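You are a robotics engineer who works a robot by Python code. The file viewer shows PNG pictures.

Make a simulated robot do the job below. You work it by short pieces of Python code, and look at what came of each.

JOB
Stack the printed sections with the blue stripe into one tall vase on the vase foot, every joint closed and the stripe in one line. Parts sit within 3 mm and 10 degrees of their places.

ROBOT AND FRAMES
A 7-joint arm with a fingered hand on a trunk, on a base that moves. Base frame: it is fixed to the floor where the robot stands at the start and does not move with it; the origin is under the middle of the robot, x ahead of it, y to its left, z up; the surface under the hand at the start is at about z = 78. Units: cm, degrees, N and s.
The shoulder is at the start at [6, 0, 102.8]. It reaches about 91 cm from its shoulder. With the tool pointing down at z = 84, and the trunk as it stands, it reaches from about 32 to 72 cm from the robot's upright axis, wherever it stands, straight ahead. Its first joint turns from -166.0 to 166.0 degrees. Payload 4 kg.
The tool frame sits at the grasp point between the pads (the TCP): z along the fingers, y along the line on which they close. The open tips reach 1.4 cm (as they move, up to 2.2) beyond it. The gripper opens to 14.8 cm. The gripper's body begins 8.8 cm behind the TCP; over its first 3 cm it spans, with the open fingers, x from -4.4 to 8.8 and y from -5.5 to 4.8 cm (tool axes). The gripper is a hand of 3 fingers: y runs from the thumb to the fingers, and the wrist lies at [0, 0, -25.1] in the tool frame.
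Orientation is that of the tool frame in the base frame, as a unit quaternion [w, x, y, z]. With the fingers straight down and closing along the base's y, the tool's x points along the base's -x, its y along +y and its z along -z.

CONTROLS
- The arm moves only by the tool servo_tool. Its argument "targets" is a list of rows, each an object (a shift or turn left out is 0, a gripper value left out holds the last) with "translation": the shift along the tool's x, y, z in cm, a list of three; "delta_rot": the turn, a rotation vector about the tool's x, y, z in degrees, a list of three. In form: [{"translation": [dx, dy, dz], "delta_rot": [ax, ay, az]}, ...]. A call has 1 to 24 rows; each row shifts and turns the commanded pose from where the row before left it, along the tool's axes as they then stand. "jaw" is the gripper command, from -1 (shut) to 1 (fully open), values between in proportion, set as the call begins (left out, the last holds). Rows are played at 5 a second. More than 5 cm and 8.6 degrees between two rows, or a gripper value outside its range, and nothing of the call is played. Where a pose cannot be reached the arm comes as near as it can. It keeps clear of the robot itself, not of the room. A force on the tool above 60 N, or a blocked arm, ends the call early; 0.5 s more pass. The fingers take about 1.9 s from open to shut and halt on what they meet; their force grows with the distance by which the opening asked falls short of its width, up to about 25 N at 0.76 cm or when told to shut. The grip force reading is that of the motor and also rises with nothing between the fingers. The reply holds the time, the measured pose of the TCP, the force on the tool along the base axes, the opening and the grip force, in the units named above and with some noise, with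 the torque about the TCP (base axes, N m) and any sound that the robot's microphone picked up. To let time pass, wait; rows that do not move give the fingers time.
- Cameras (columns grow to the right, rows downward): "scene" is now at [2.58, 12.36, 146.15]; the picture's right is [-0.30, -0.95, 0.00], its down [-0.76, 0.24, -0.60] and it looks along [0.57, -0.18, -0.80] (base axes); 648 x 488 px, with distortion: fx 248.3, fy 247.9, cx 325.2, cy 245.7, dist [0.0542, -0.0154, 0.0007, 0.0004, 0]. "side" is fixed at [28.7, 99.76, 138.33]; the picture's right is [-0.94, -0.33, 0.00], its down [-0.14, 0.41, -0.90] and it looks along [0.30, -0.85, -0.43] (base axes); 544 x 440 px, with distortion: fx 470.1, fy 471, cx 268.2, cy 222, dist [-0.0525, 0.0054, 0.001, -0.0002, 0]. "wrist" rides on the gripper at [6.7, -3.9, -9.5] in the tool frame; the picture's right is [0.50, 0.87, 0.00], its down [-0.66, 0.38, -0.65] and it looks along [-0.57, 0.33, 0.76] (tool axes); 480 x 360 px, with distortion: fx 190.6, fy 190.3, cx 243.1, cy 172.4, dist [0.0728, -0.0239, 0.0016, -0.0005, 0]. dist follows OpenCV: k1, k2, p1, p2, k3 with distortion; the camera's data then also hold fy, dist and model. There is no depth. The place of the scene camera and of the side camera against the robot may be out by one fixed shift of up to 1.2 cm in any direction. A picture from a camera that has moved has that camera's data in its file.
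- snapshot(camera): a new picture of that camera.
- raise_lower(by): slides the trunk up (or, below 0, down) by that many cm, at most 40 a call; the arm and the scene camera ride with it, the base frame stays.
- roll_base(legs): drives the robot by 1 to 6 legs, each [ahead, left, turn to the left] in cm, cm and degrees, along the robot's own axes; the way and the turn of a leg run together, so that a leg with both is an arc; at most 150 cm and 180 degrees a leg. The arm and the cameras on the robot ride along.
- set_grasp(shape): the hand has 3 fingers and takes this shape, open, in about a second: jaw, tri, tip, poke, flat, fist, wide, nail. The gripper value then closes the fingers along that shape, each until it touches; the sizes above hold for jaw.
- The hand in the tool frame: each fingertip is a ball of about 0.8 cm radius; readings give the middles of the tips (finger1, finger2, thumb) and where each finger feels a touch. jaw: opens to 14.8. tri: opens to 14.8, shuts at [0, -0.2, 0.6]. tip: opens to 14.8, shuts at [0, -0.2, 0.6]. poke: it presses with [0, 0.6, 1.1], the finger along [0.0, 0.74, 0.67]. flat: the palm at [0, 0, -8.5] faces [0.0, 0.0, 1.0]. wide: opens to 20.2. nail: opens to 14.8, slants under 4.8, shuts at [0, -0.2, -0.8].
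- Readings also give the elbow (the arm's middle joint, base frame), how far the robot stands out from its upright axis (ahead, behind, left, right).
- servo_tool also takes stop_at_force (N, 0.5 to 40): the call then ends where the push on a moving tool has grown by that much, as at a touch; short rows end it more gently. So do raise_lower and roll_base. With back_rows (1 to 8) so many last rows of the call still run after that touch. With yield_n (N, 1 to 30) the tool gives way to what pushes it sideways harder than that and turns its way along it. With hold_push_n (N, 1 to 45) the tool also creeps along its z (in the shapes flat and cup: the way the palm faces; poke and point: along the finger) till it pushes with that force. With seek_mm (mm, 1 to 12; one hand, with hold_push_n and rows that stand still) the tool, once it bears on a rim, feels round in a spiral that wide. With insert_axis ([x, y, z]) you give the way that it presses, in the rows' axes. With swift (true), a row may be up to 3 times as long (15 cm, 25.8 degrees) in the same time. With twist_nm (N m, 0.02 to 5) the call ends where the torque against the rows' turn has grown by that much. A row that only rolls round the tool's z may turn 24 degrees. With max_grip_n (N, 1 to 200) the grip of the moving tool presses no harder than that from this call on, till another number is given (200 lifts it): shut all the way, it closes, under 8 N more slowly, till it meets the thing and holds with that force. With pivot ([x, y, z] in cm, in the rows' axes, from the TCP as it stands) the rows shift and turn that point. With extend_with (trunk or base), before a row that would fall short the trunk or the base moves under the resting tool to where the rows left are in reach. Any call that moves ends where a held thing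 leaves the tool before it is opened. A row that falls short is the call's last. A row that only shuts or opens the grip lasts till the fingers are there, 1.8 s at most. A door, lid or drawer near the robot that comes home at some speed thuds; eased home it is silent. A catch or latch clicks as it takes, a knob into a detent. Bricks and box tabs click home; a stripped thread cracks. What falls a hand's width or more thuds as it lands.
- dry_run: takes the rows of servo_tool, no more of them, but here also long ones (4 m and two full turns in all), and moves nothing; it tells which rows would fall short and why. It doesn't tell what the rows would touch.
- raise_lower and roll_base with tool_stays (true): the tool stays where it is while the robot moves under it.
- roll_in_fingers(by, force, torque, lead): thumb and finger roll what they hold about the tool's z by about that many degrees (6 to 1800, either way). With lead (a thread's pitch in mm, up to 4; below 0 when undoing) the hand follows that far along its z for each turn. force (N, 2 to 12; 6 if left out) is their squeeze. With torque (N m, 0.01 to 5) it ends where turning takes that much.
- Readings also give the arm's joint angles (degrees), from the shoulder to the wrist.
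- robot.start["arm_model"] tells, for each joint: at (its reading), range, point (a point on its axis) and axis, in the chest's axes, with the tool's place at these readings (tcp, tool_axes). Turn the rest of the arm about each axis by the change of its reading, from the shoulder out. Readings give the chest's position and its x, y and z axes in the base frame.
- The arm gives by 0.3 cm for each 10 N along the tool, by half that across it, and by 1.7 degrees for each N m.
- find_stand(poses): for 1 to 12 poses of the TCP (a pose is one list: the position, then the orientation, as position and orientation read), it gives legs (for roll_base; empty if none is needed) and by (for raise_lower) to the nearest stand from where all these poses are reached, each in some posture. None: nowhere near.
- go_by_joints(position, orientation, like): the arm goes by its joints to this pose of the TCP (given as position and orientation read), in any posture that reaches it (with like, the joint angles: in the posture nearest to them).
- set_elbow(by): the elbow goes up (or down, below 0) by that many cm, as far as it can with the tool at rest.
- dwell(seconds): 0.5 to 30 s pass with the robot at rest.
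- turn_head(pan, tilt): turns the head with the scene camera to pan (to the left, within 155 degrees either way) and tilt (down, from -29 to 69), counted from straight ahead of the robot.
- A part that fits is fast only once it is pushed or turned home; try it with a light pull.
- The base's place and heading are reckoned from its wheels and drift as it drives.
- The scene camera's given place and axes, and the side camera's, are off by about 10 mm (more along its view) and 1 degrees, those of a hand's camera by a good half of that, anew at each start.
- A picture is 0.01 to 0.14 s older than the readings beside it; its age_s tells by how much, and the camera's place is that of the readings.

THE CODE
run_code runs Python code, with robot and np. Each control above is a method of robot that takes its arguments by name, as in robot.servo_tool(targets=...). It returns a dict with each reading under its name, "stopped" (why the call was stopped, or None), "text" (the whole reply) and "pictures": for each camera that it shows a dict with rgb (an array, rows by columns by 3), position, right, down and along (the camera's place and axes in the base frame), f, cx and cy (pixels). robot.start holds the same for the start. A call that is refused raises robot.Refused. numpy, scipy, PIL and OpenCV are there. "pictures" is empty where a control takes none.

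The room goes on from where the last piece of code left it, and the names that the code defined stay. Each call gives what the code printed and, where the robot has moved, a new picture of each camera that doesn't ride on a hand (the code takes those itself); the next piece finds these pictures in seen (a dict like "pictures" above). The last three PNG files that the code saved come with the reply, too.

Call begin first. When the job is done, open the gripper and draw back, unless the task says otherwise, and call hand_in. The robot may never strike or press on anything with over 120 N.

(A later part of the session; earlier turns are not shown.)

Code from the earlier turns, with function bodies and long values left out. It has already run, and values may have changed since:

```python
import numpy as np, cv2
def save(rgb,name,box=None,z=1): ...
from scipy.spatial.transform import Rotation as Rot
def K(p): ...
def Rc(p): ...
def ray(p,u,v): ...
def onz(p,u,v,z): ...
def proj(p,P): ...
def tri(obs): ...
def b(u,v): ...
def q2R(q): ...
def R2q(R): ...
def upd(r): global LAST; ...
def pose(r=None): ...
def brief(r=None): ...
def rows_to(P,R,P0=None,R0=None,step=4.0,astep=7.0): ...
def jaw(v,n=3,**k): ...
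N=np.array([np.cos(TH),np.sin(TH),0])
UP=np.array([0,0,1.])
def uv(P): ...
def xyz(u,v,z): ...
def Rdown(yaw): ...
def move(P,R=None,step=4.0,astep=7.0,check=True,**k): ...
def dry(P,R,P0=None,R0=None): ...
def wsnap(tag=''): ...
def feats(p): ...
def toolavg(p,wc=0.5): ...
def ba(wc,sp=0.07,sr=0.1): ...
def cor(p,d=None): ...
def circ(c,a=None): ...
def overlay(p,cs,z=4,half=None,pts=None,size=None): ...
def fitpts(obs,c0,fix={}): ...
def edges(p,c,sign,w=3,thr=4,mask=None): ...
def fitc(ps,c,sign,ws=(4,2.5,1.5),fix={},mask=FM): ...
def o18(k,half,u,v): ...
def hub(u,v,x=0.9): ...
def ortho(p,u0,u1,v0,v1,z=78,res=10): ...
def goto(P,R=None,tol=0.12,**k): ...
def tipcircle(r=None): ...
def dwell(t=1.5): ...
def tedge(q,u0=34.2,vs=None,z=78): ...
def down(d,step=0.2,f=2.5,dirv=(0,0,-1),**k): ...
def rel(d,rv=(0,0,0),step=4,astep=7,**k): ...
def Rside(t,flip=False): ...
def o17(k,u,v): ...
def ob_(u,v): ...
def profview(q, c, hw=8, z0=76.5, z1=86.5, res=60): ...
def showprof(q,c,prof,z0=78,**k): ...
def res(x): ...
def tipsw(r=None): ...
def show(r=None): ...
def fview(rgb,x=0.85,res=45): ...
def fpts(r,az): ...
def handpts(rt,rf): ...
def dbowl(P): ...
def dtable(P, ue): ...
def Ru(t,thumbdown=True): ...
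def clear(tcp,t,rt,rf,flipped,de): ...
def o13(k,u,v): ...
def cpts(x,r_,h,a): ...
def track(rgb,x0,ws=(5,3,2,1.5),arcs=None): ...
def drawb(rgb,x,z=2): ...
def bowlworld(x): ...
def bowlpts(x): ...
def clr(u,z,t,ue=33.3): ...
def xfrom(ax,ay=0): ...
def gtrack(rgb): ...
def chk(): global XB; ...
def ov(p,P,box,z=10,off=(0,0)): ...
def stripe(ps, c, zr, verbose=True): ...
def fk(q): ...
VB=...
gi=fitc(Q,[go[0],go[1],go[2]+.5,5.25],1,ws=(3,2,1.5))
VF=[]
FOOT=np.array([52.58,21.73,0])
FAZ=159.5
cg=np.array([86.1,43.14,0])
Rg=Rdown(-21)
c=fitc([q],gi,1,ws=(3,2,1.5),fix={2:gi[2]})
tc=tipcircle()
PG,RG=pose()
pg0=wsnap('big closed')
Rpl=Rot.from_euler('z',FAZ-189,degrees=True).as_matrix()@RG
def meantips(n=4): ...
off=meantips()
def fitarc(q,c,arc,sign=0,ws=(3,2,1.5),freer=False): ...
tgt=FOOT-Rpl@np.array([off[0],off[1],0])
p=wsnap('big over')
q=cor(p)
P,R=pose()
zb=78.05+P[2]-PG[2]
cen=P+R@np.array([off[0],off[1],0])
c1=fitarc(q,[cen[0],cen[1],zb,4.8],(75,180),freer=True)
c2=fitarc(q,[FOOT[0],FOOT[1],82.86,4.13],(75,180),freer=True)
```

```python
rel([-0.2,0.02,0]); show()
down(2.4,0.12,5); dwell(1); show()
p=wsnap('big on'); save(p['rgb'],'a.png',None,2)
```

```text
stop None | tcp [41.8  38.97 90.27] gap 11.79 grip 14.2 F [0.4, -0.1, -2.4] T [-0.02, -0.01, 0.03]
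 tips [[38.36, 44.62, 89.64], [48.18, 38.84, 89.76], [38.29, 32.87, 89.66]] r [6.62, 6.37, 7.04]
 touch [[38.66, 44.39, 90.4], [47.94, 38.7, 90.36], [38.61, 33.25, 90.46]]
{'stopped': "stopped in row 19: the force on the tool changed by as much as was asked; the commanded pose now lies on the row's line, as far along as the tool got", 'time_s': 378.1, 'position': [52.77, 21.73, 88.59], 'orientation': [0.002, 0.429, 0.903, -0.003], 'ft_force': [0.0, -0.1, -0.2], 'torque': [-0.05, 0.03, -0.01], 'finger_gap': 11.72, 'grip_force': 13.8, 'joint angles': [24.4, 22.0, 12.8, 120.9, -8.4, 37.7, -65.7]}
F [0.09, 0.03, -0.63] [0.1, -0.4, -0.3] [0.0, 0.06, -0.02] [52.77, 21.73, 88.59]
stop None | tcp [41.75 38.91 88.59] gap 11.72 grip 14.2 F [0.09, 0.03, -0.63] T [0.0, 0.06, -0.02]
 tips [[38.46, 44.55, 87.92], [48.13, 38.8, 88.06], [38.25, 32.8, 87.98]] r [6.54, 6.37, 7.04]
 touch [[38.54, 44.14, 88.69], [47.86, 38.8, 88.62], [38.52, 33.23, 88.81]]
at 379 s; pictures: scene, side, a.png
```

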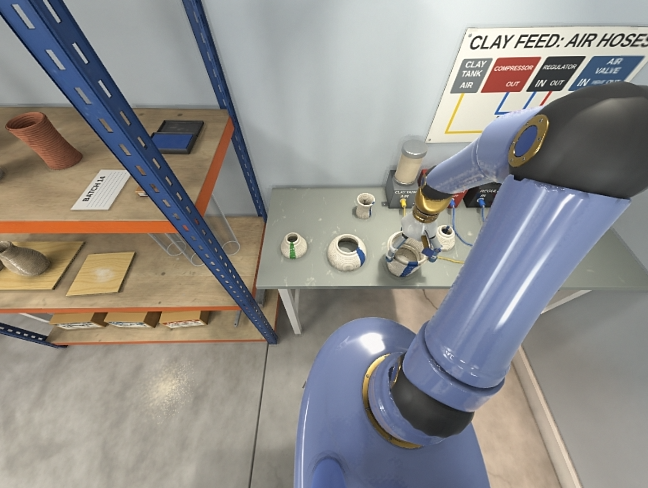

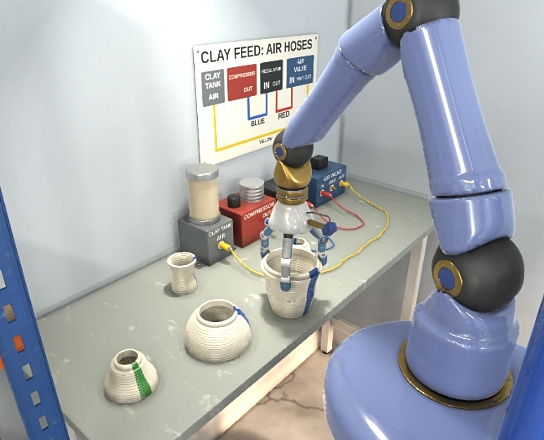

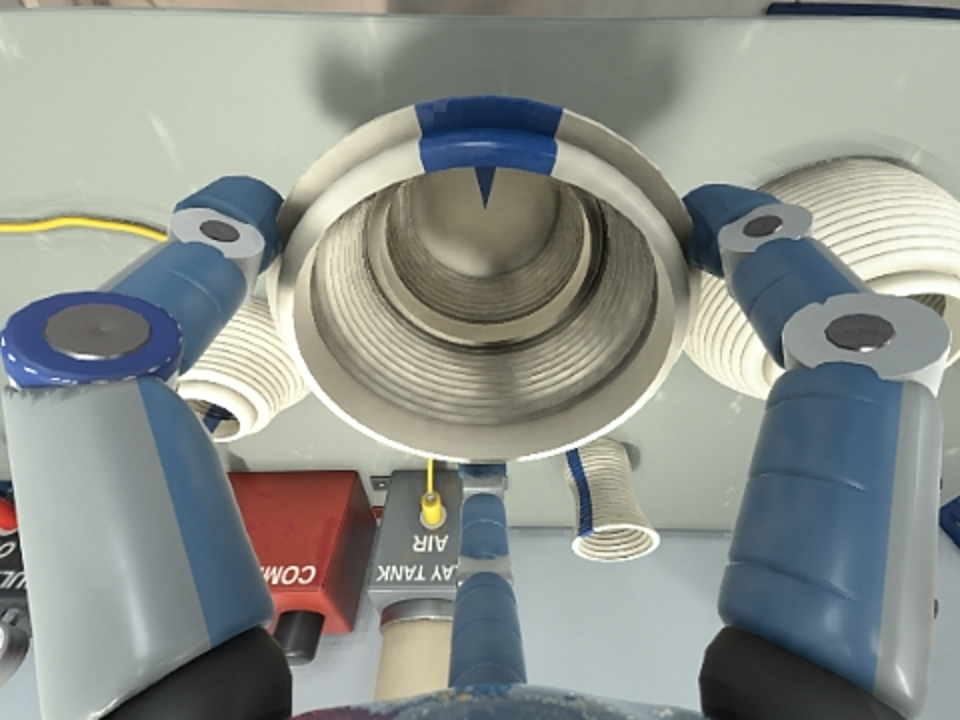

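```python
rel(-0.2*UP,step=0.1); dwell(1); show()
rel(0.12*UP); jaw(1); show()
rel(8.5*UP,step=1.5)
V2=[]
for yaw in [-51,30,-140]:
    goto(FOOT+[0,0,97],Rdown(yaw)); V2.append(wsnap('st2'))
Q=[cor(p) for p in V2]
g2=fitc(Q,[52.58,21.73,88.7,6.26],-1,ws=(3,2,1.5)); gi2=fitc(Q,[g2[0],g2[1],g2[2]+1,5.21],1,ws=(2,1.5))
for q in Q: fitc([q],g2,-1,ws=(2,1.5),fix={2:g2[2],3:g2[3]})
stripe(Q,g2,[(g2[2]+1,5.55),(g2[2],6.15)])
save(np.hstack([overlay(q,[g2,gi2],size=500) for q in Q]),'a.png')
pS=robot.snapshot(camera='side')['pictures']['side']; save(pS['rgb'],'b.png',(240,220,350,330),7)
```

```text
F [1.46, 0.09, 3.39] [1.6, 0.4, 3.2] [-0.07, 0.16, 0.01] [52.73, 21.69, 88.54]
stop None | tcp [41.73 38.86 88.54] gap 11.71 grip 14.1 F [1.46, 0.09, 3.39] T [-0.07, 0.16, 0.01]
 tips [[38.44, 44.5, 87.84], [48.1, 38.74, 88.01], [38.23, 32.74, 87.97]] r [6.54, 6.37, 7.04]
 touch [[38.66, 44.26, 88.61], [47.88, 38.69, 88.72], [38.47, 33.26, 88.83]]
stop None | tcp [41.76 38.87 88.45] gap 14.7 grip 0.0 F [-0.03, 0.04, 0.14] T [0.0, -0.04, -0.04]
 tips [[37.64, 45.99, 87.81], [49.92, 38.76, 87.97], [37.64, 31.8, 87.8]] r [8.23, 8.15, 8.18]
[52.49 21.64 88.87  6.28] 0.018 199
[52.48 21.64 89.78  5.25] 0.026 241
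[52.46 21.66 88.87  6.28] 0.029 73
[52.49 21.63 88.87  6.28] 0.013 66
[52.5  21.62 88.87  6.28] 0.016 67
stripe [(158.5, 26.5), (155.2, 21.0), (160.5, 24.5), (159.0, 27.5), (157.0, 25.5), (159.0, 26.5)]
at 395 s; pictures: scene, side, a.png, b.png
```

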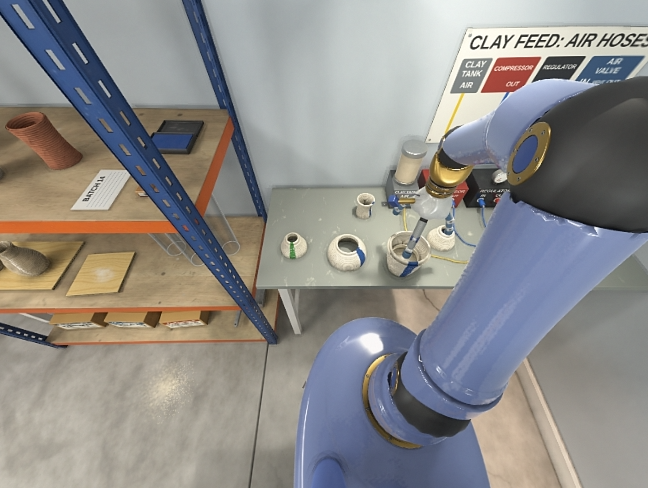

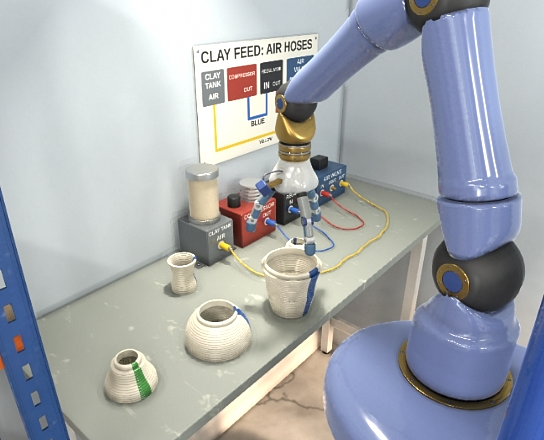

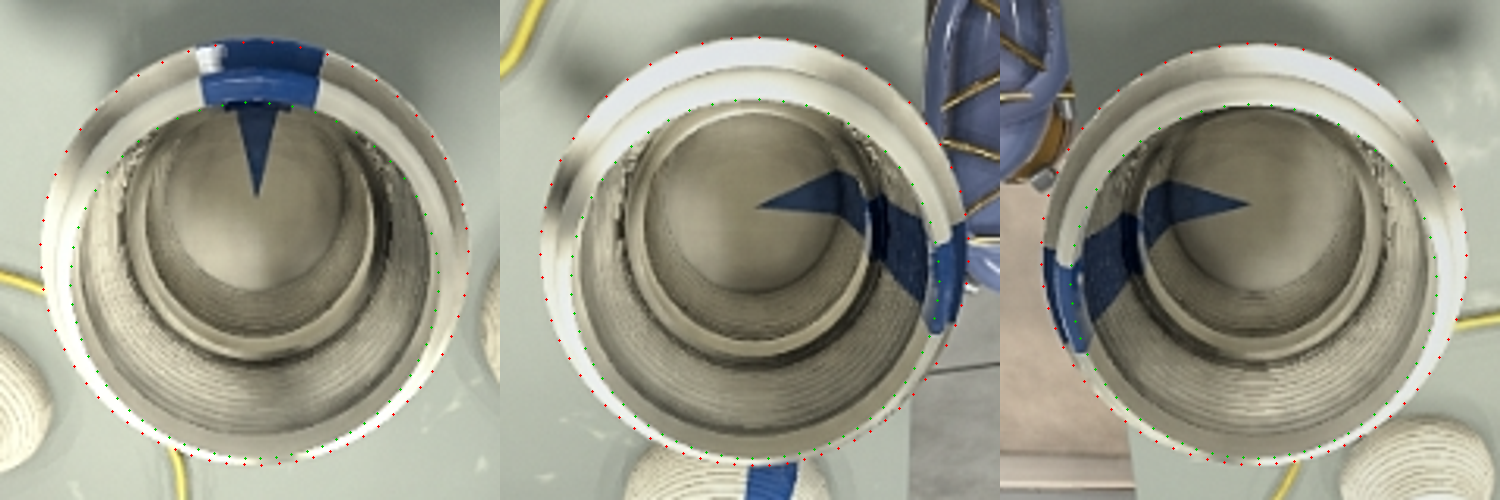

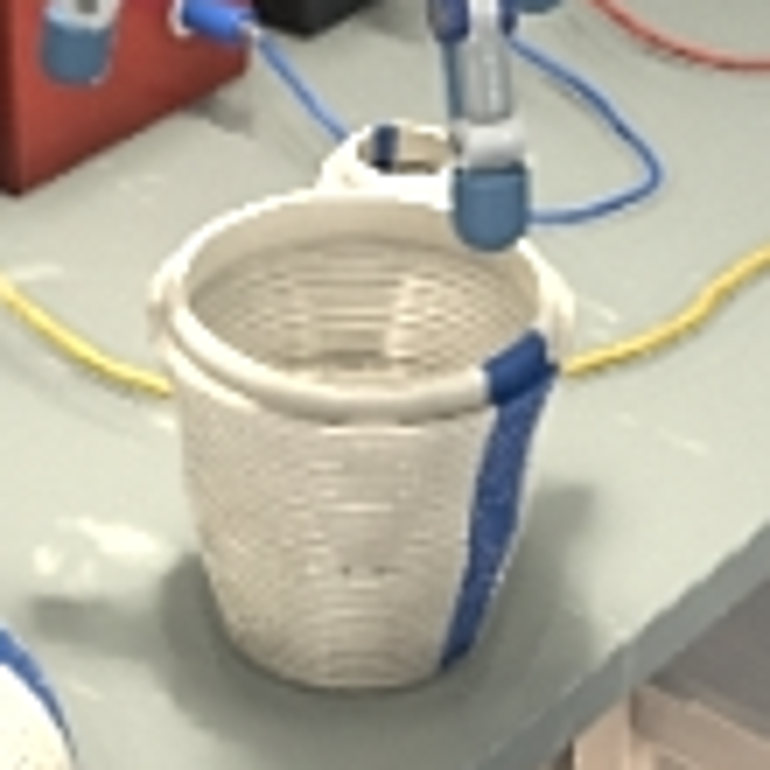

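```python
Q=[cor(p) for p in VB]
move(xyz(46,56,97),Rdown(-140),check=False); goto(xyz(46,56,92),Rdown(-150)); Q.append(cor(wsnap('bowl')))
goto(xyz(46,56,92),Rdown(-60)); Q.append(cor(wsnap('bowl')))
c0=xyz(46,56.05,79.82)
b2=fitc(Q,[c0[0],c0[1],79.82,6.5],-1,ws=(3,2,1.5)); bh2=fitc(Q,[b2[0],b2[1],83.7,3.28],1,ws=(3,2,1.5))
st_=stripe(Q,b2,[(84.9,3.65)])
save(np.hstack([overlay(q,[b2,bh2],size=420) for q in Q]),'a.png')
cb=np.array([(b2[0]+bh2[0])/2,(b2[1]+bh2[1])/2,0]); Rg=Rdown(-60)
goto(cb+[0,0,86.5],Rg); goto(cb+[0,0,80.1],Rg,step=0.5,stop_at_force=3); show()
p=wsnap('bowl pre'); save(p['rgb'],'b.png',None,2)
```

```text
[62.74 36.46 80.51  6.42] 0.063 195
[62.64 36.46 83.84  3.25] 0.05 297
stripe [(213.8, 26.0), (212.5, 26.5), (212.5, 26.5), (212.5, 25.5)]
stop None | tcp [46.08 56.36 80.26] gap 14.7 grip 0.0 F [0.4, 0.6, 0.4] T [0.02, 0.0, 0.01]
 tips [[43.19, 64.07, 79.71], [54.09, 54.89, 79.65], [40.83, 50.08, 79.66]] r [8.23, 8.15, 8.18]
at 406 s; pictures: scene, side, a.png, b.png
```

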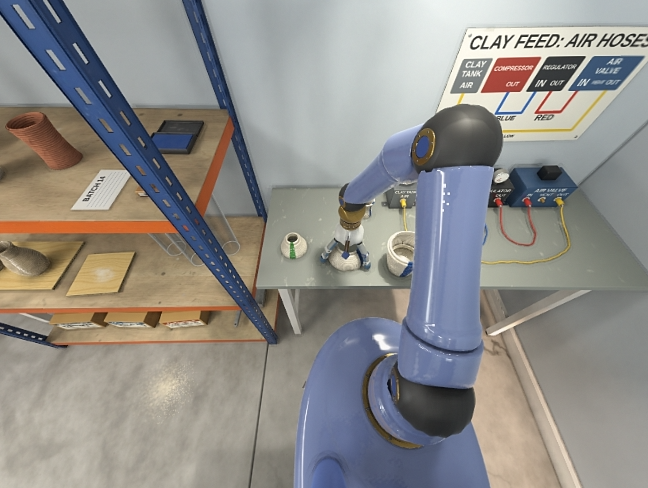

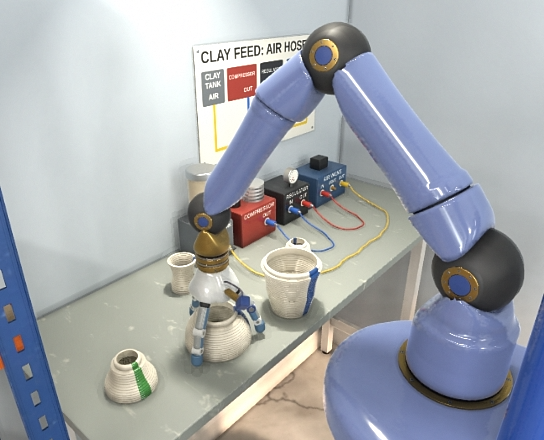

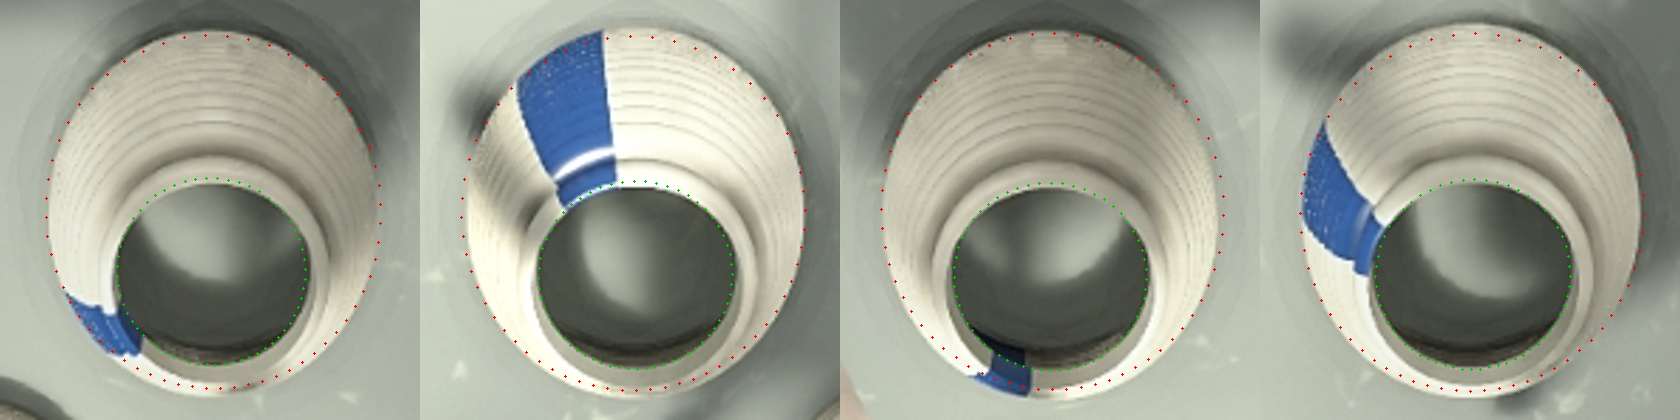

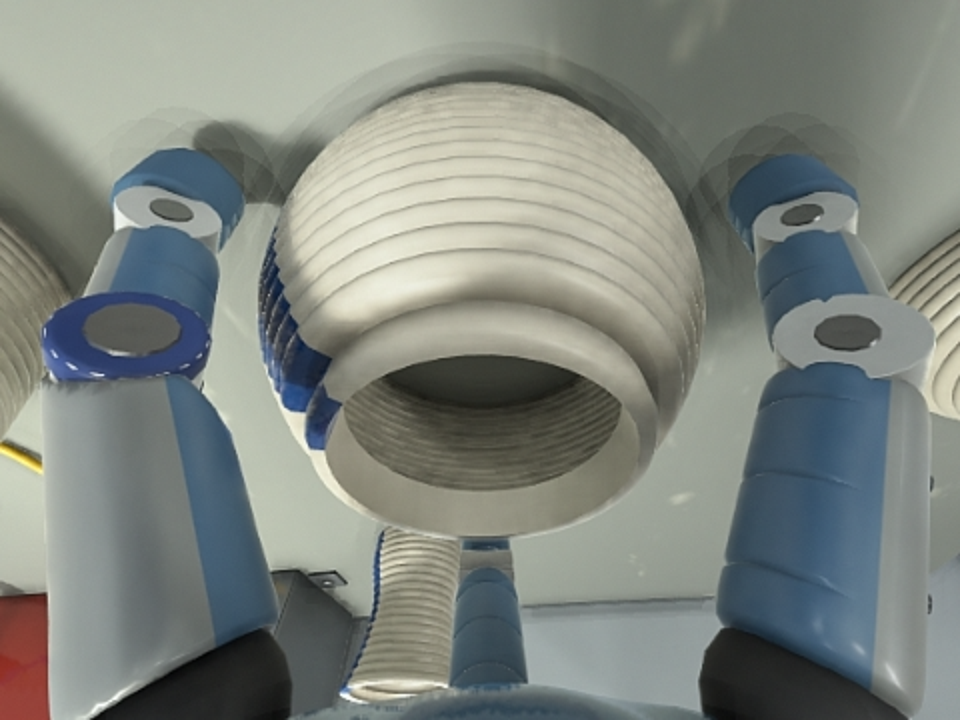

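```python
jaw(-1,max_grip_n=14); show(); tc=tipcircle(); print(tc); PG,RG=pose(); pg0=wsnap('bowl closed')
rel(1.5*UP,step=0.4); dwell(1); show(); print(tipcircle())
rel(14*UP,step=2)
ST=np.array([52.5,21.66,0]); Rpl=Rot.from_euler('z',159.3-212.7,degrees=True).as_matrix()@RG
move(ST+[0,0,96],Rpl,step=2,astep=5,check=False)
off=meantips(3); print(off)
tgt=ST-Rpl@np.array([off[0],off[1],0]); tgt[2]=93.2
goto(tgt,Rpl,step=0.7); show(); brief()
p=wsnap('bowl over'); q=cor(p); P,R=pose(); dz=P[2]-PG[2]; cen=P+R@np.array([off[0],off[1],0]); print('by tips',cen.round(2),'dz',dz)
def lipfit(q,cen,z0,rn,zt,rf,zf):
    # near arc of the lip's top inner edge and far arc of its lower inner edge
    a=fitarc(q,[cen[0],cen[1],z0+zt,rn],(0,70)); b=fitarc(q,[cen[0],cen[1],z0+zf,rf],(110,180)); return a,b
print('on table: tips',(PG+RG@np.array([tc[0][0],tc[0][1],0])).round(2),'before',cb.round(2))
a0,b0=lipfit(cor(pg0),PG,78.05,3.38,6.85,3.33,5.65)
a1,b1=lipfit(q,cen,78.05+dz,3.38,6.85,3.33,5.65)
save(np.hstack([overlay(cor(pg0),[a0,b0],size=800,half=130),overlay(q,[a1,b1,[*ST[:2],89.8,5.25]],size=800,half=130)]),'a.png')
```

```text
stop None | tcp [46.08 56.33 80.28] gap 12.09 grip 14.4 F [-0.07, 0.05, 0.2] T [0.01, -0.05, -0.02]
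 tips [[43.66, 62.69, 79.61], [52.72, 55.22, 79.65], [41.59, 50.94, 79.74]] r [6.8, 6.74, 7.01]
 touch [[43.92, 62.12, 79.55], [52.17, 55.26, 79.47], [41.96, 51.31, 79.73]]
(array([ 0.03, -0.16,  0.61]), 6.85)
F [0.15, -0.08, -2.24] [-1.1, -0.5, -3.1] [-0.02, 0.0, 0.01] [62.73, 36.44, 81.66]
stop None | tcp [45.9  56.18 81.66] gap 12.11 grip 14.2 F [0.15, -0.08, -2.24] T [-0.02, 0.0, 0.01]
 tips [[43.48, 62.54, 80.99], [52.54, 55.07, 81.03], [41.41, 50.79, 81.12]] r [6.8, 6.74, 7.01]
 touch [[43.64, 62.0, 80.98], [52.04, 55.08, 80.89], [41.8, 51.12, 80.97]]
(array([ 0.03, -0.16,  0.61]), 6.85)
[ 0.   -0.18  0.6 ]
stop None | tcp [41.71 38.93 93.08] gap 12.11 grip 14.0 F [0.3, 0.7, -2.9] T [-0.02, 0.04, -0.02]
 tips [[45.4, 44.59, 92.47], [44.79, 32.95, 92.46], [34.71, 39.31, 92.5]] r [6.75, 6.74, 7.01]
 touch [[45.09, 44.15, 92.43], [44.58, 33.37, 92.32], [35.15, 39.19, 92.39]]
{'stopped': None, 'time_s': 417.2, 'position': [52.74, 21.77, 93.08], 'orientation': [-0.003, 0.837, 0.547, 0.004], 'ft_force': [0.3, 0.7, -2.9], 'torque': [-0.02, 0.04, -0.02], 'finger_gap': 12.11, 'grip_force': 14.0, 'joint angles': [26.5, 16.7, 14.2, 118.4, -4.9, 45.7, -6.4]}
by tips [52.58 21.84 93.08] dz 12.799999999999997
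on table: tips [62.8  36.47 80.28] before [62.69 36.46  0.  ]
  arc [62.77 36.54 84.9   3.38] 0.007 32
  arc [62.67 36.56 83.7   3.33] 0.02 35
  arc [52.62 21.74 97.7   3.38] 0.008 34
  arc [52.61 21.89 96.5   3.33] 0.019 35
at 417 s; pictures: scene, side, a.png
```

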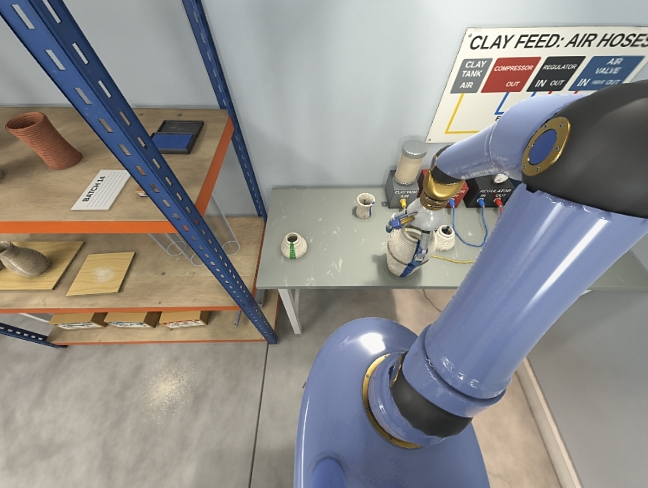

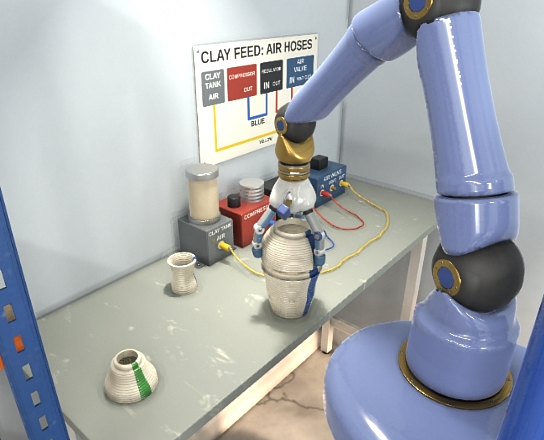

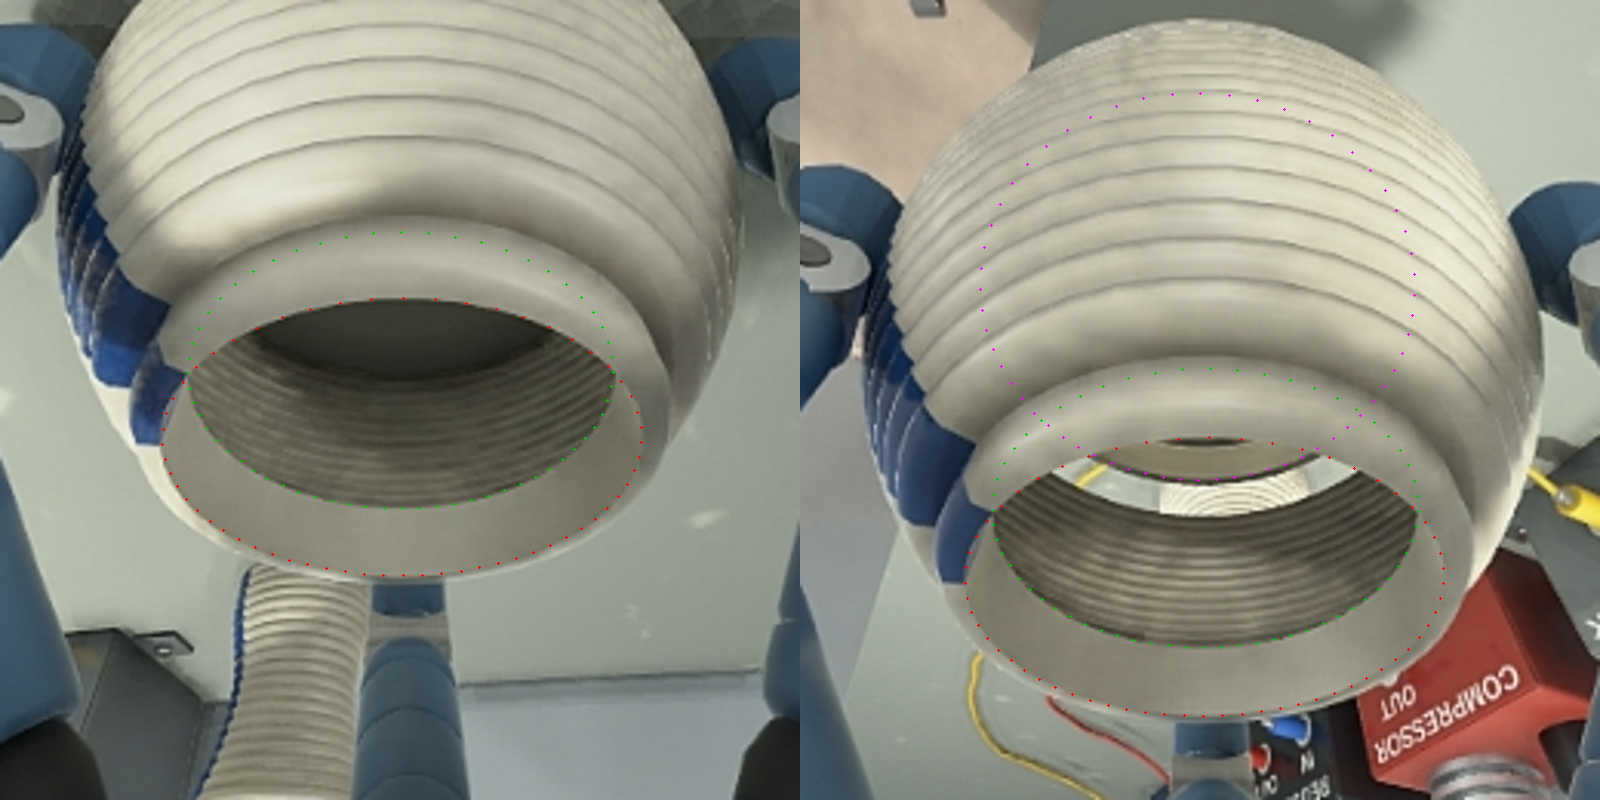

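```python
rel([-0.1,-0.13,0]); show()
down(2.4,0.12,5); dwell(1); show()
p=wsnap('bowl on'); save(p['rgb'],'a.png',None,2)
```

```text
stop None | tcp [41.57 38.63 93.21] gap 12.11 grip 13.8 F [-0.3, -0.2, -2.0] T [-0.02, -0.03, -0.02]
 tips [[45.26, 44.28, 92.6], [44.65, 32.64, 92.59], [34.57, 39.0, 92.63]] r [6.75, 6.74, 7.01]
 touch [[44.84, 43.76, 92.56], [44.42, 33.1, 92.45], [35.05, 38.86, 92.43]]
{'stopped': "stopped in row 21: the force on the tool changed by as much as was asked; the commanded pose now lies on the row's line, as far along as the tool got", 'time_s': 422.5, 'position': [52.48, 21.64, 91.12], 'orientation': [-0.004, 0.838, 0.546, 0.002], 'ft_force': [-0.4, 0.4, -1.0], 'torque': [-0.01, 0.08, 0.0], 'finger_gap': 12.11, 'grip_force': 13.7, 'joint angles': [26.0, 19.0, 13.5, 119.6, -5.8, 42.3, -5.8]}
F [0.06, -0.18, -0.66] [0.4, -1.1, -0.6] [-0.01, 0.06, 0.03] [52.49, 21.64, 91.13]
stop None | tcp [41.52 38.72 91.13] gap 12.13 grip 13.9 F [0.06, -0.18, -0.66] T [-0.01, 0.06, 0.03]
 tips [[45.22, 44.37, 90.49], [44.54, 32.75, 90.35], [34.57, 39.14, 90.45]] r [6.75, 6.7, 6.96]
 touch [[44.95, 43.83, 90.46], [44.28, 33.2, 90.44], [35.01, 39.03, 90.49]]
at 423 s; pictures: scene, side, a.png
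```

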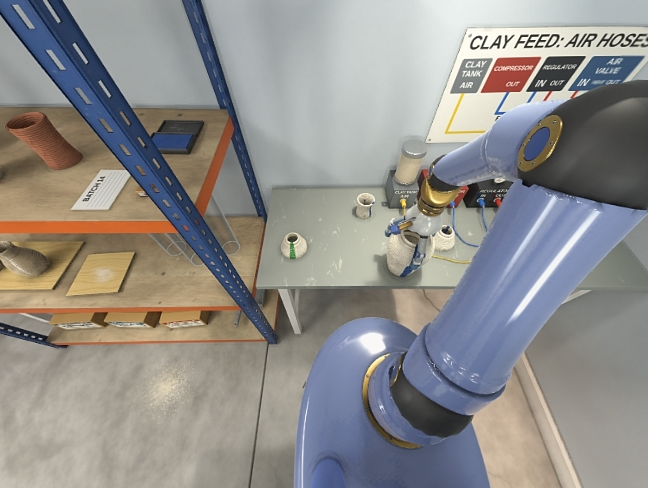

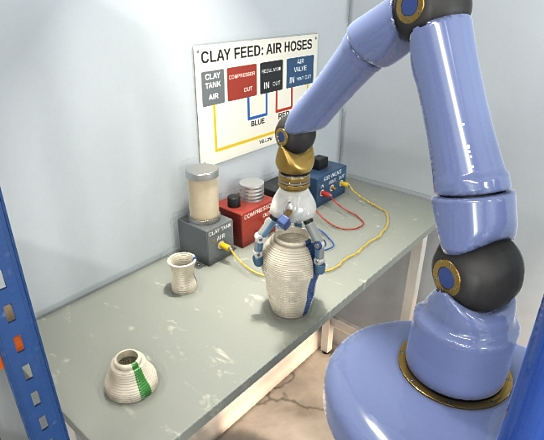

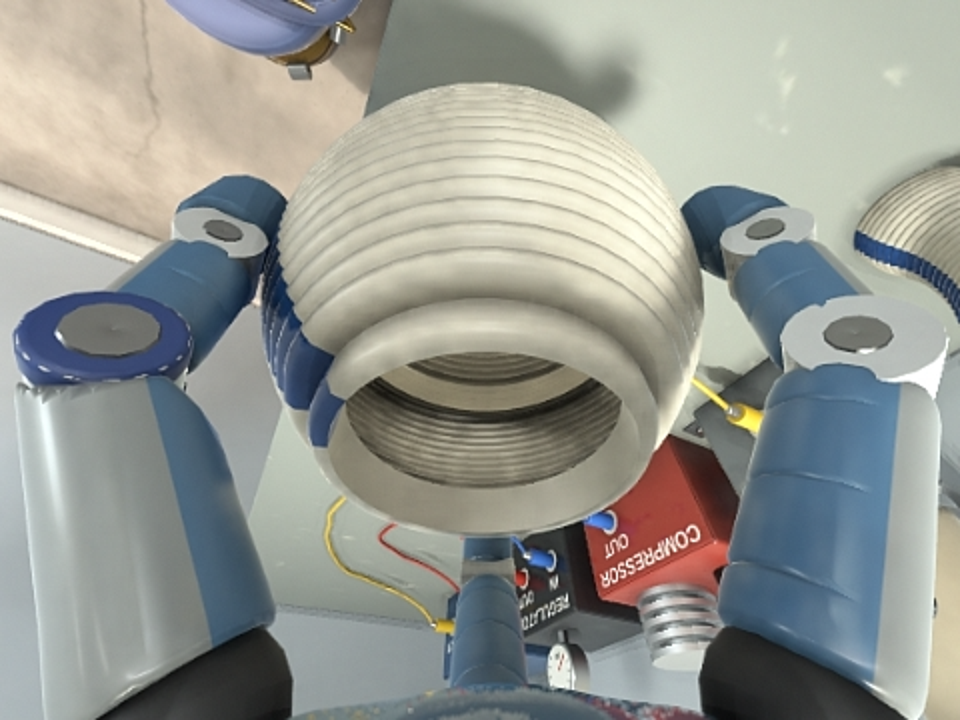

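```python
rel(-0.15*UP,step=0.1); dwell(1); show()
rel(0.1*UP); jaw(1); show()
rel(12*UP,step=1.5)
V3=[]
for yaw in [-113,-200,-20]:
    goto(ST+[0,0,103],Rdown(yaw)); V3.append(wsnap('st3'))
Q=[cor(p) for p in V3]
t3=fitc(Q,[52.5,21.66,94.7,3.27],1,ws=(3,2,1.5)); t3o=fitc(Q,[52.5,21.66,91,6.45],-1,ws=(3,2,1.5))
for q in Q: lipfit(q,ST,89.0,3.38,6.85,3.33,5.65)
stripe(Q,t3,[(95.8,3.65)])
i1=np.hstack([overlay(q,[t3,t3o],size=500) for q in Q])
SC=np.array([56.4,3.6,0]); VS=[]
move(SC+[0,0,103],Rdown(-20),check=False)
for yaw in [-100,-170,-20]:
    goto(SC+[0,0,93.5],Rdown(yaw)); VS.append(wsnap('sh'))
Q=[cor(p) for p in VS]
si2=fitc(Q,[SC[0],SC[1],83.5,1.62],1,ws=(4,2,1.5)); so2=fitc(Q,[si2[0],si2[1],79.29,4.45],-1,ws=(3,2,1.5))
stripe(Q,so2,[(84.3,1.95),(82,3.7)])
save(np.vstack([i1,np.hstack([overlay(q,[si2,so2],size=500) for q in Q])]),'a.png')
```

```text
F [-1.43, 0.74, 3.1] [-0.7, 0.6, 3.3] [0.03, 0.09, 0.01] [52.63, 21.65, 91.06]
stop None | tcp [41.65 38.78 91.06] gap 12.13 grip 14.2 F [-1.43, 0.74, 3.1] T [0.03, 0.09, 0.01]
 tips [[45.33, 44.44, 90.41], [44.68, 32.82, 90.27], [34.69, 39.18, 90.4]] r [6.75, 6.7, 6.96]
 touch [[45.03, 43.92, 90.37], [44.44, 33.22, 90.24], [35.17, 38.99, 90.4]]
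stop None | tcp [41.71 38.75 91.05] gap 14.8 grip 0.0 F [0.11, -0.07, 0.71] T [0.0, 0.02, -0.02]
 tips [[46.17, 45.67, 90.49], [45.44, 31.43, 90.37], [33.54, 39.21, 90.47]] r [8.22, 8.23, 8.18]
[52.46 21.63 94.71  3.19] 0.049 214
[52.4  21.53 91.34  6.46] 0.067 126
  arc [52.36 21.68 95.85  3.38] 0.016 33
  arc [52.35 21.76 94.65  3.33] 0.023 35
  arc [52.52 21.59 95.85  3.38] 0.015 35
  arc [52.62 21.6  94.65  3.33] 0.022 35
  arc [52.39 21.67 95.85  3.38] 0.009 32
  arc [52.34 21.59 94.65  3.33] 0.023 35
stripe [(160.2, 26.0), (158.2, 29.0), (160.5, 26.5)]
far off [-4.26 17.3   9.34] time_s: 440.6
position: [52.14, 20.9, 102.84]
orientation: [0.003, 0.018, 1.0, 0.0]
ft_force: [-1.1, -1.5, 0.2]
torque: [0.0, -0.02, 0.01]
finger_gap: 14.8
grip_force: 0.1
shape: jaw
fingertips: [[7.14, 4.08, 0.61], [-7.12, 4.12, 0.6], [0.01, -8.18, 0.61]]
joint angles: [-37.3, 82.8, -120.0, 110.6, 71.6, 114.9, 172.3]
elbow: [53.52, 49.71, 113.23]
out of reach, approached as far as the arm can: row 1 (row 1: joint 6, 7 at its end (1 is at the shoulder); short by 1.3 cm and 7.0 degrees)
joints allow a turn about the tool's z of: [0.0, -360.0]
trunk travel left (down, up): [-50.6, 8.4]
robot x, y, heading: [14.95, 45.33, -20.4]
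stands out: [49.8, 33.9, 32.9, 29.7]
chest position: [15.27, 45.47, 107.26]
chest axes: [[0.9362, -0.3514, -0.0001], [0.3514, 0.9362, 0.0], [0.0001, 0.0, 1.0]]
head pan, tilt: [0.0, 55.0]
far off [-4.27 17.16  9.21] time_s: 441.0
position: [52.13, 20.76, 102.71]
orientation: [0.002, 0.023, 1.0, 0.0]
ft_force: [0.6, 0.0, 0.1]
torque: [0.03, 0.03, 0.01]
finger_gap: 14.8
grip_force: 0.0
shape: jaw
fingertips: [[7.14, 4.08, 0.61], [-7.12, 4.12, 0.6], [0.01, -8.18, 0.61]]
joint angles: [-37.1, 82.8, -119.9, 110.5, 71.7, 114.9, 172.7]
elbow: [53.52, 49.55, 113.36]
out of reach, approached as far as the arm can: row 1 (row 1: joint 6, 7 at its end (1 is at the shoulder); short by 0.8 cm and 7.0 degrees)
joints allow a turn about the tool's z of: [0.0, -360.0]
trunk travel left (down, up): [-50.6, 8.4]
robot x, y, heading: [14.95, 45.33, -20.4]
stands out: [49.9, 33.9, 32.9, 29.7]
chest position: [15.28, 45.46, 107.26]
chest axes: [[0.9362, -0.3514, -0.0001], [0.3514, 0.9362, 0.0], [0.0001, 0.0, 1.0]]
head pan, tilt: [0.0, 55.0]
far off [-4.3  16.28  8.81] time_s: 441.6
position: [52.1, 19.88, 102.31]
orientation: [0.002, 0.028, 1.0, 0.0]
ft_force: [-0.1, -0.1, 0.5]
torque: [-0.04, 0.03, 0.02]
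finger_gap: 14.8
grip_force: 0.1
shape: jaw
fingertips: [[7.14, 4.08, 0.61], [-7.12, 4.12, 0.6], [0.01, -8.18, 0.61]]
joint angles: [-35.4, 83.4, -119.5, 109.8, 72.7, 115.1, 172.6]
elbow: [53.9, 48.67, 112.7]
out of reach, approached as far as the arm can: row 1 (row 1: joint 6, 7 at its end (1 is at the shoulder); short by 3.0 cm and 3.0 degrees)
joints allow a turn about the tool's z of: [0.0, -360.0]
trunk travel left (down, up): [-50.6, 8.4]
robot x, y, heading: [14.94, 45.33, -20.4]
stands out: [50.2, 33.9, 33.0, 29.7]
chest position: [15.25, 45.46, 107.11]
chest axes: [[0.9362, -0.3514, 0.0002], [0.3514, 0.9362, -0.0003], [0.0, 0.0004, 1.0]]
head pan, tilt: [0.0, 55.0]
[ 45.42  16.55 111.69   0.49] 0.0 8
[45.48 16.56 88.06  3.34] 0.053 30
stripe []
Traceback (most recent call last):
  File "code73", line 20, in <module>
    save(np.vstack([i1,np.hstack([overlay(q,[si2,so2],size=500) for q in Q])]),'a.png')
                                  ~~~~~~~^^^^^^^^^^^^^^^^^^^^^^
  File "code11", line 17, in overlay
    im=np.array(Image.fromarray(p['rgb']).crop((x0,y0,x0+2*h,y0+2*h)).resize((int(round(2*h*z)),)*2,Image.BICUBIC))
                ~~~~~~~~~~~~~~~~~~~~~~~~~~~~~~^^^^^^^^^^^^^^^^^^^^^^^
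PIL.Image.DecompressionBombError: Image size (11251089971237146964574952789776 pixels) exceeds limit of 178956970 pixels, could be decompression bomb DOS attack.
at 442 s; pictures: scene, side
```

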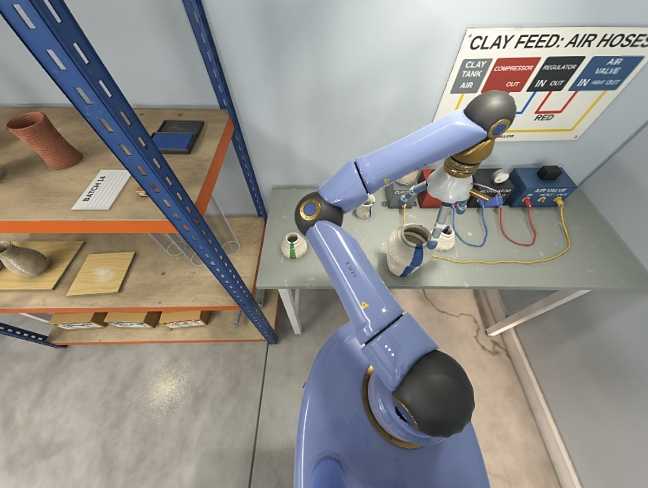

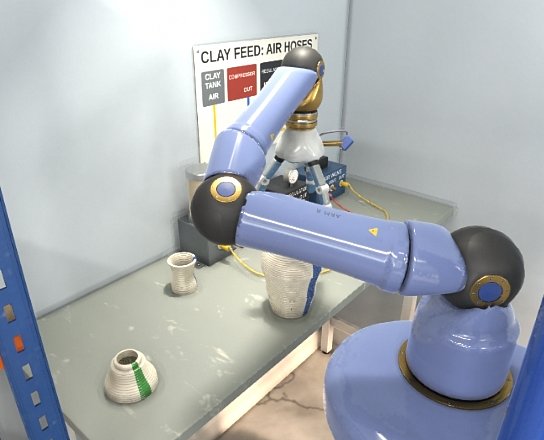

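```python
YAW=-363.2
def curyaw():
    R=pose()[1]; y=np.degrees(np.arctan2(-R[1,0],-R[0,0])); return y+360*np.round((YAW-y)/360)
def ygo(P,yaw,R=None,fine=True,**k):
    # turns by the stated way round, in pieces of at most 90 degrees
    global YAW
    y0=curyaw(); P0=pose()[0]; P=np.array(P,float); n=int(max(1,np.ceil(abs(yaw-y0)/90)))
    for i in range(1,n+1):
        yi=y0+(yaw-y0)*i/n; Ri=R if (R is not None and i==n) else Rdown(yi); Pi=P0+(P-P0)*i/n
        r=(goto if (i==n and fine) else (lambda a,b,**kk: move(a,b,check=False,**kk)))(Pi,Ri,**k); YAW=yi
        if r['stopped'] or np.linalg.norm(pose()[0]-Pi)>0.7: raise RuntimeError('did not arrive: '+r['text'])
    return r
ygo([52.1,19.9,106],-270,fine=False); brief()
r=upd(robot.set_elbow(by=25)); brief()
ygo([52.1,19.9,106],-170,fine=False); brief()
r=upd(robot.set_elbow(by=10)); brief(); print(r['elbow'])
```

```text
{'stopped': None, 'time_s': 445.4, 'position': [52.12, 19.95, 105.94], 'orientation': [0.0, 0.71, -0.704, 0.001], 'ft_force': [-1.1, 0.2, 1.1], 'torque': [0.0, -0.02, -0.04], 'finger_gap': 14.8, 'grip_force': 0.0, 'joint angles': [-47.2, 52.1, -103.3, 105.6, 50.3, 90.5, 95.7]}
{'stopped': None, 'time_s': 446.9, 'position': [52.1, 19.94, 106.0], 'orientation': [0.0, 0.71, -0.704, 0.002], 'ft_force': [0.6, 0.6, 0.3], 'torque': [-0.01, -0.03, -0.01], 'finger_gap': 14.8, 'grip_force': 0.0, 'joint angles': [-34.6, 11.7, -57.6, 105.6, 10.7, 68.1, 132.6]}
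{'stopped': None, 'time_s': 450.9, 'position': [52.22, 19.71, 105.97], 'orientation': [0.0, 0.996, 0.088, -0.001], 'ft_force': [0.5, -0.2, -0.1], 'torque': [-0.03, -0.02, 0.01], 'finger_gap': 14.8, 'grip_force': 0.0, 'joint angles': [-21.1, 9.6, -42.0, 104.8, 6.9, 68.3, 36.4]}
{'stopped': None, 'time_s': 451.3, 'position': [52.21, 19.71, 105.97], 'orientation': [0.0, 0.996, 0.087, -0.001], 'ft_force': [0.3, 0.3, 1.1], 'torque': [-0.01, 0.02, 0.02], 'finger_gap': 14.8, 'grip_force': 0.1, 'joint angles': [-21.1, 9.6, -42.0, 104.8, 6.9, 68.3, 36.5]}
[29.4, 40.71, 139.96]
at 451 s; pictures: scene, side
```

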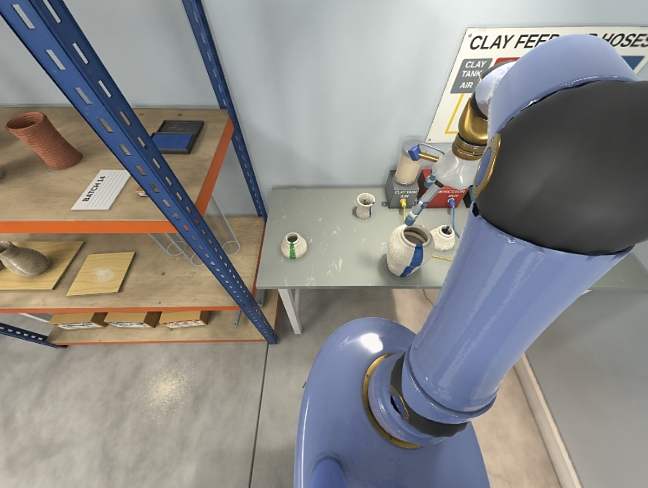

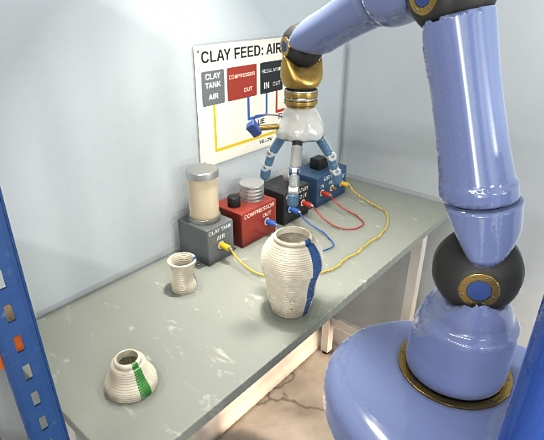

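```python
VS=[]
ygo(SC+[0,0,104],-170,fine=False)
for yaw,z in [(-170,99),(-95,99),(-20,99)]:
    ygo(SC+[0,0,z],yaw); VS.append(wsnap('sh'))
jaw(0.45); ygo(SC+[0,0,90],-20); VS.append(wsnap('sh')); brief()
Q=[cor(p) for p in VS]
si2=fitc(Q,[SC[0],SC[1],83.5,1.62],1,ws=(3,2,1.5)); so2=fitc(Q,[si2[0],si2[1],79.29,4.45],-1,ws=(3,2,1.5))
stripe(Q,so2,[(84.3,1.95),(82,3.7)])
save(np.vstack([np.hstack([i1,np.zeros((500,500,3),np.uint8)]),np.hstack([overlay(q,[si2,so2],size=500) for q in Q])]),'a.png')
save(showprof(cor(VF[2]),so2,[(4.5,0),(4.5,1.2),(2.85,5.4),(2.2,6.4)],78.05,hw=6,z1=88,res=70),'b.png')
```

```text
{'stopped': None, 'time_s': 462.5, 'position': [56.32, 3.68, 90.05], 'orientation': [-0.004, 0.172, 0.985, -0.001], 'ft_force': [0.1, -0.4, 0.9], 'torque': [0.0, 0.0, 0.02], 'finger_gap': 10.61, 'grip_force': 0.1, 'joint angles': [23.7, 40.5, -5.8, 84.0, 4.2, 56.0, -121.1]}
[56.39  3.63 83.8   1.69] 0.058 289
[56.46  3.56 79.1   4.48] 0.052 291
stripe [(314.5, 24.5), (318.0, 22.5), (309.2, 28.0), (307.5, 24.5), (298.8, 19.0), (302.5, 21.5)]
at 462 s; pictures: scene, side, a.png, b.png
```

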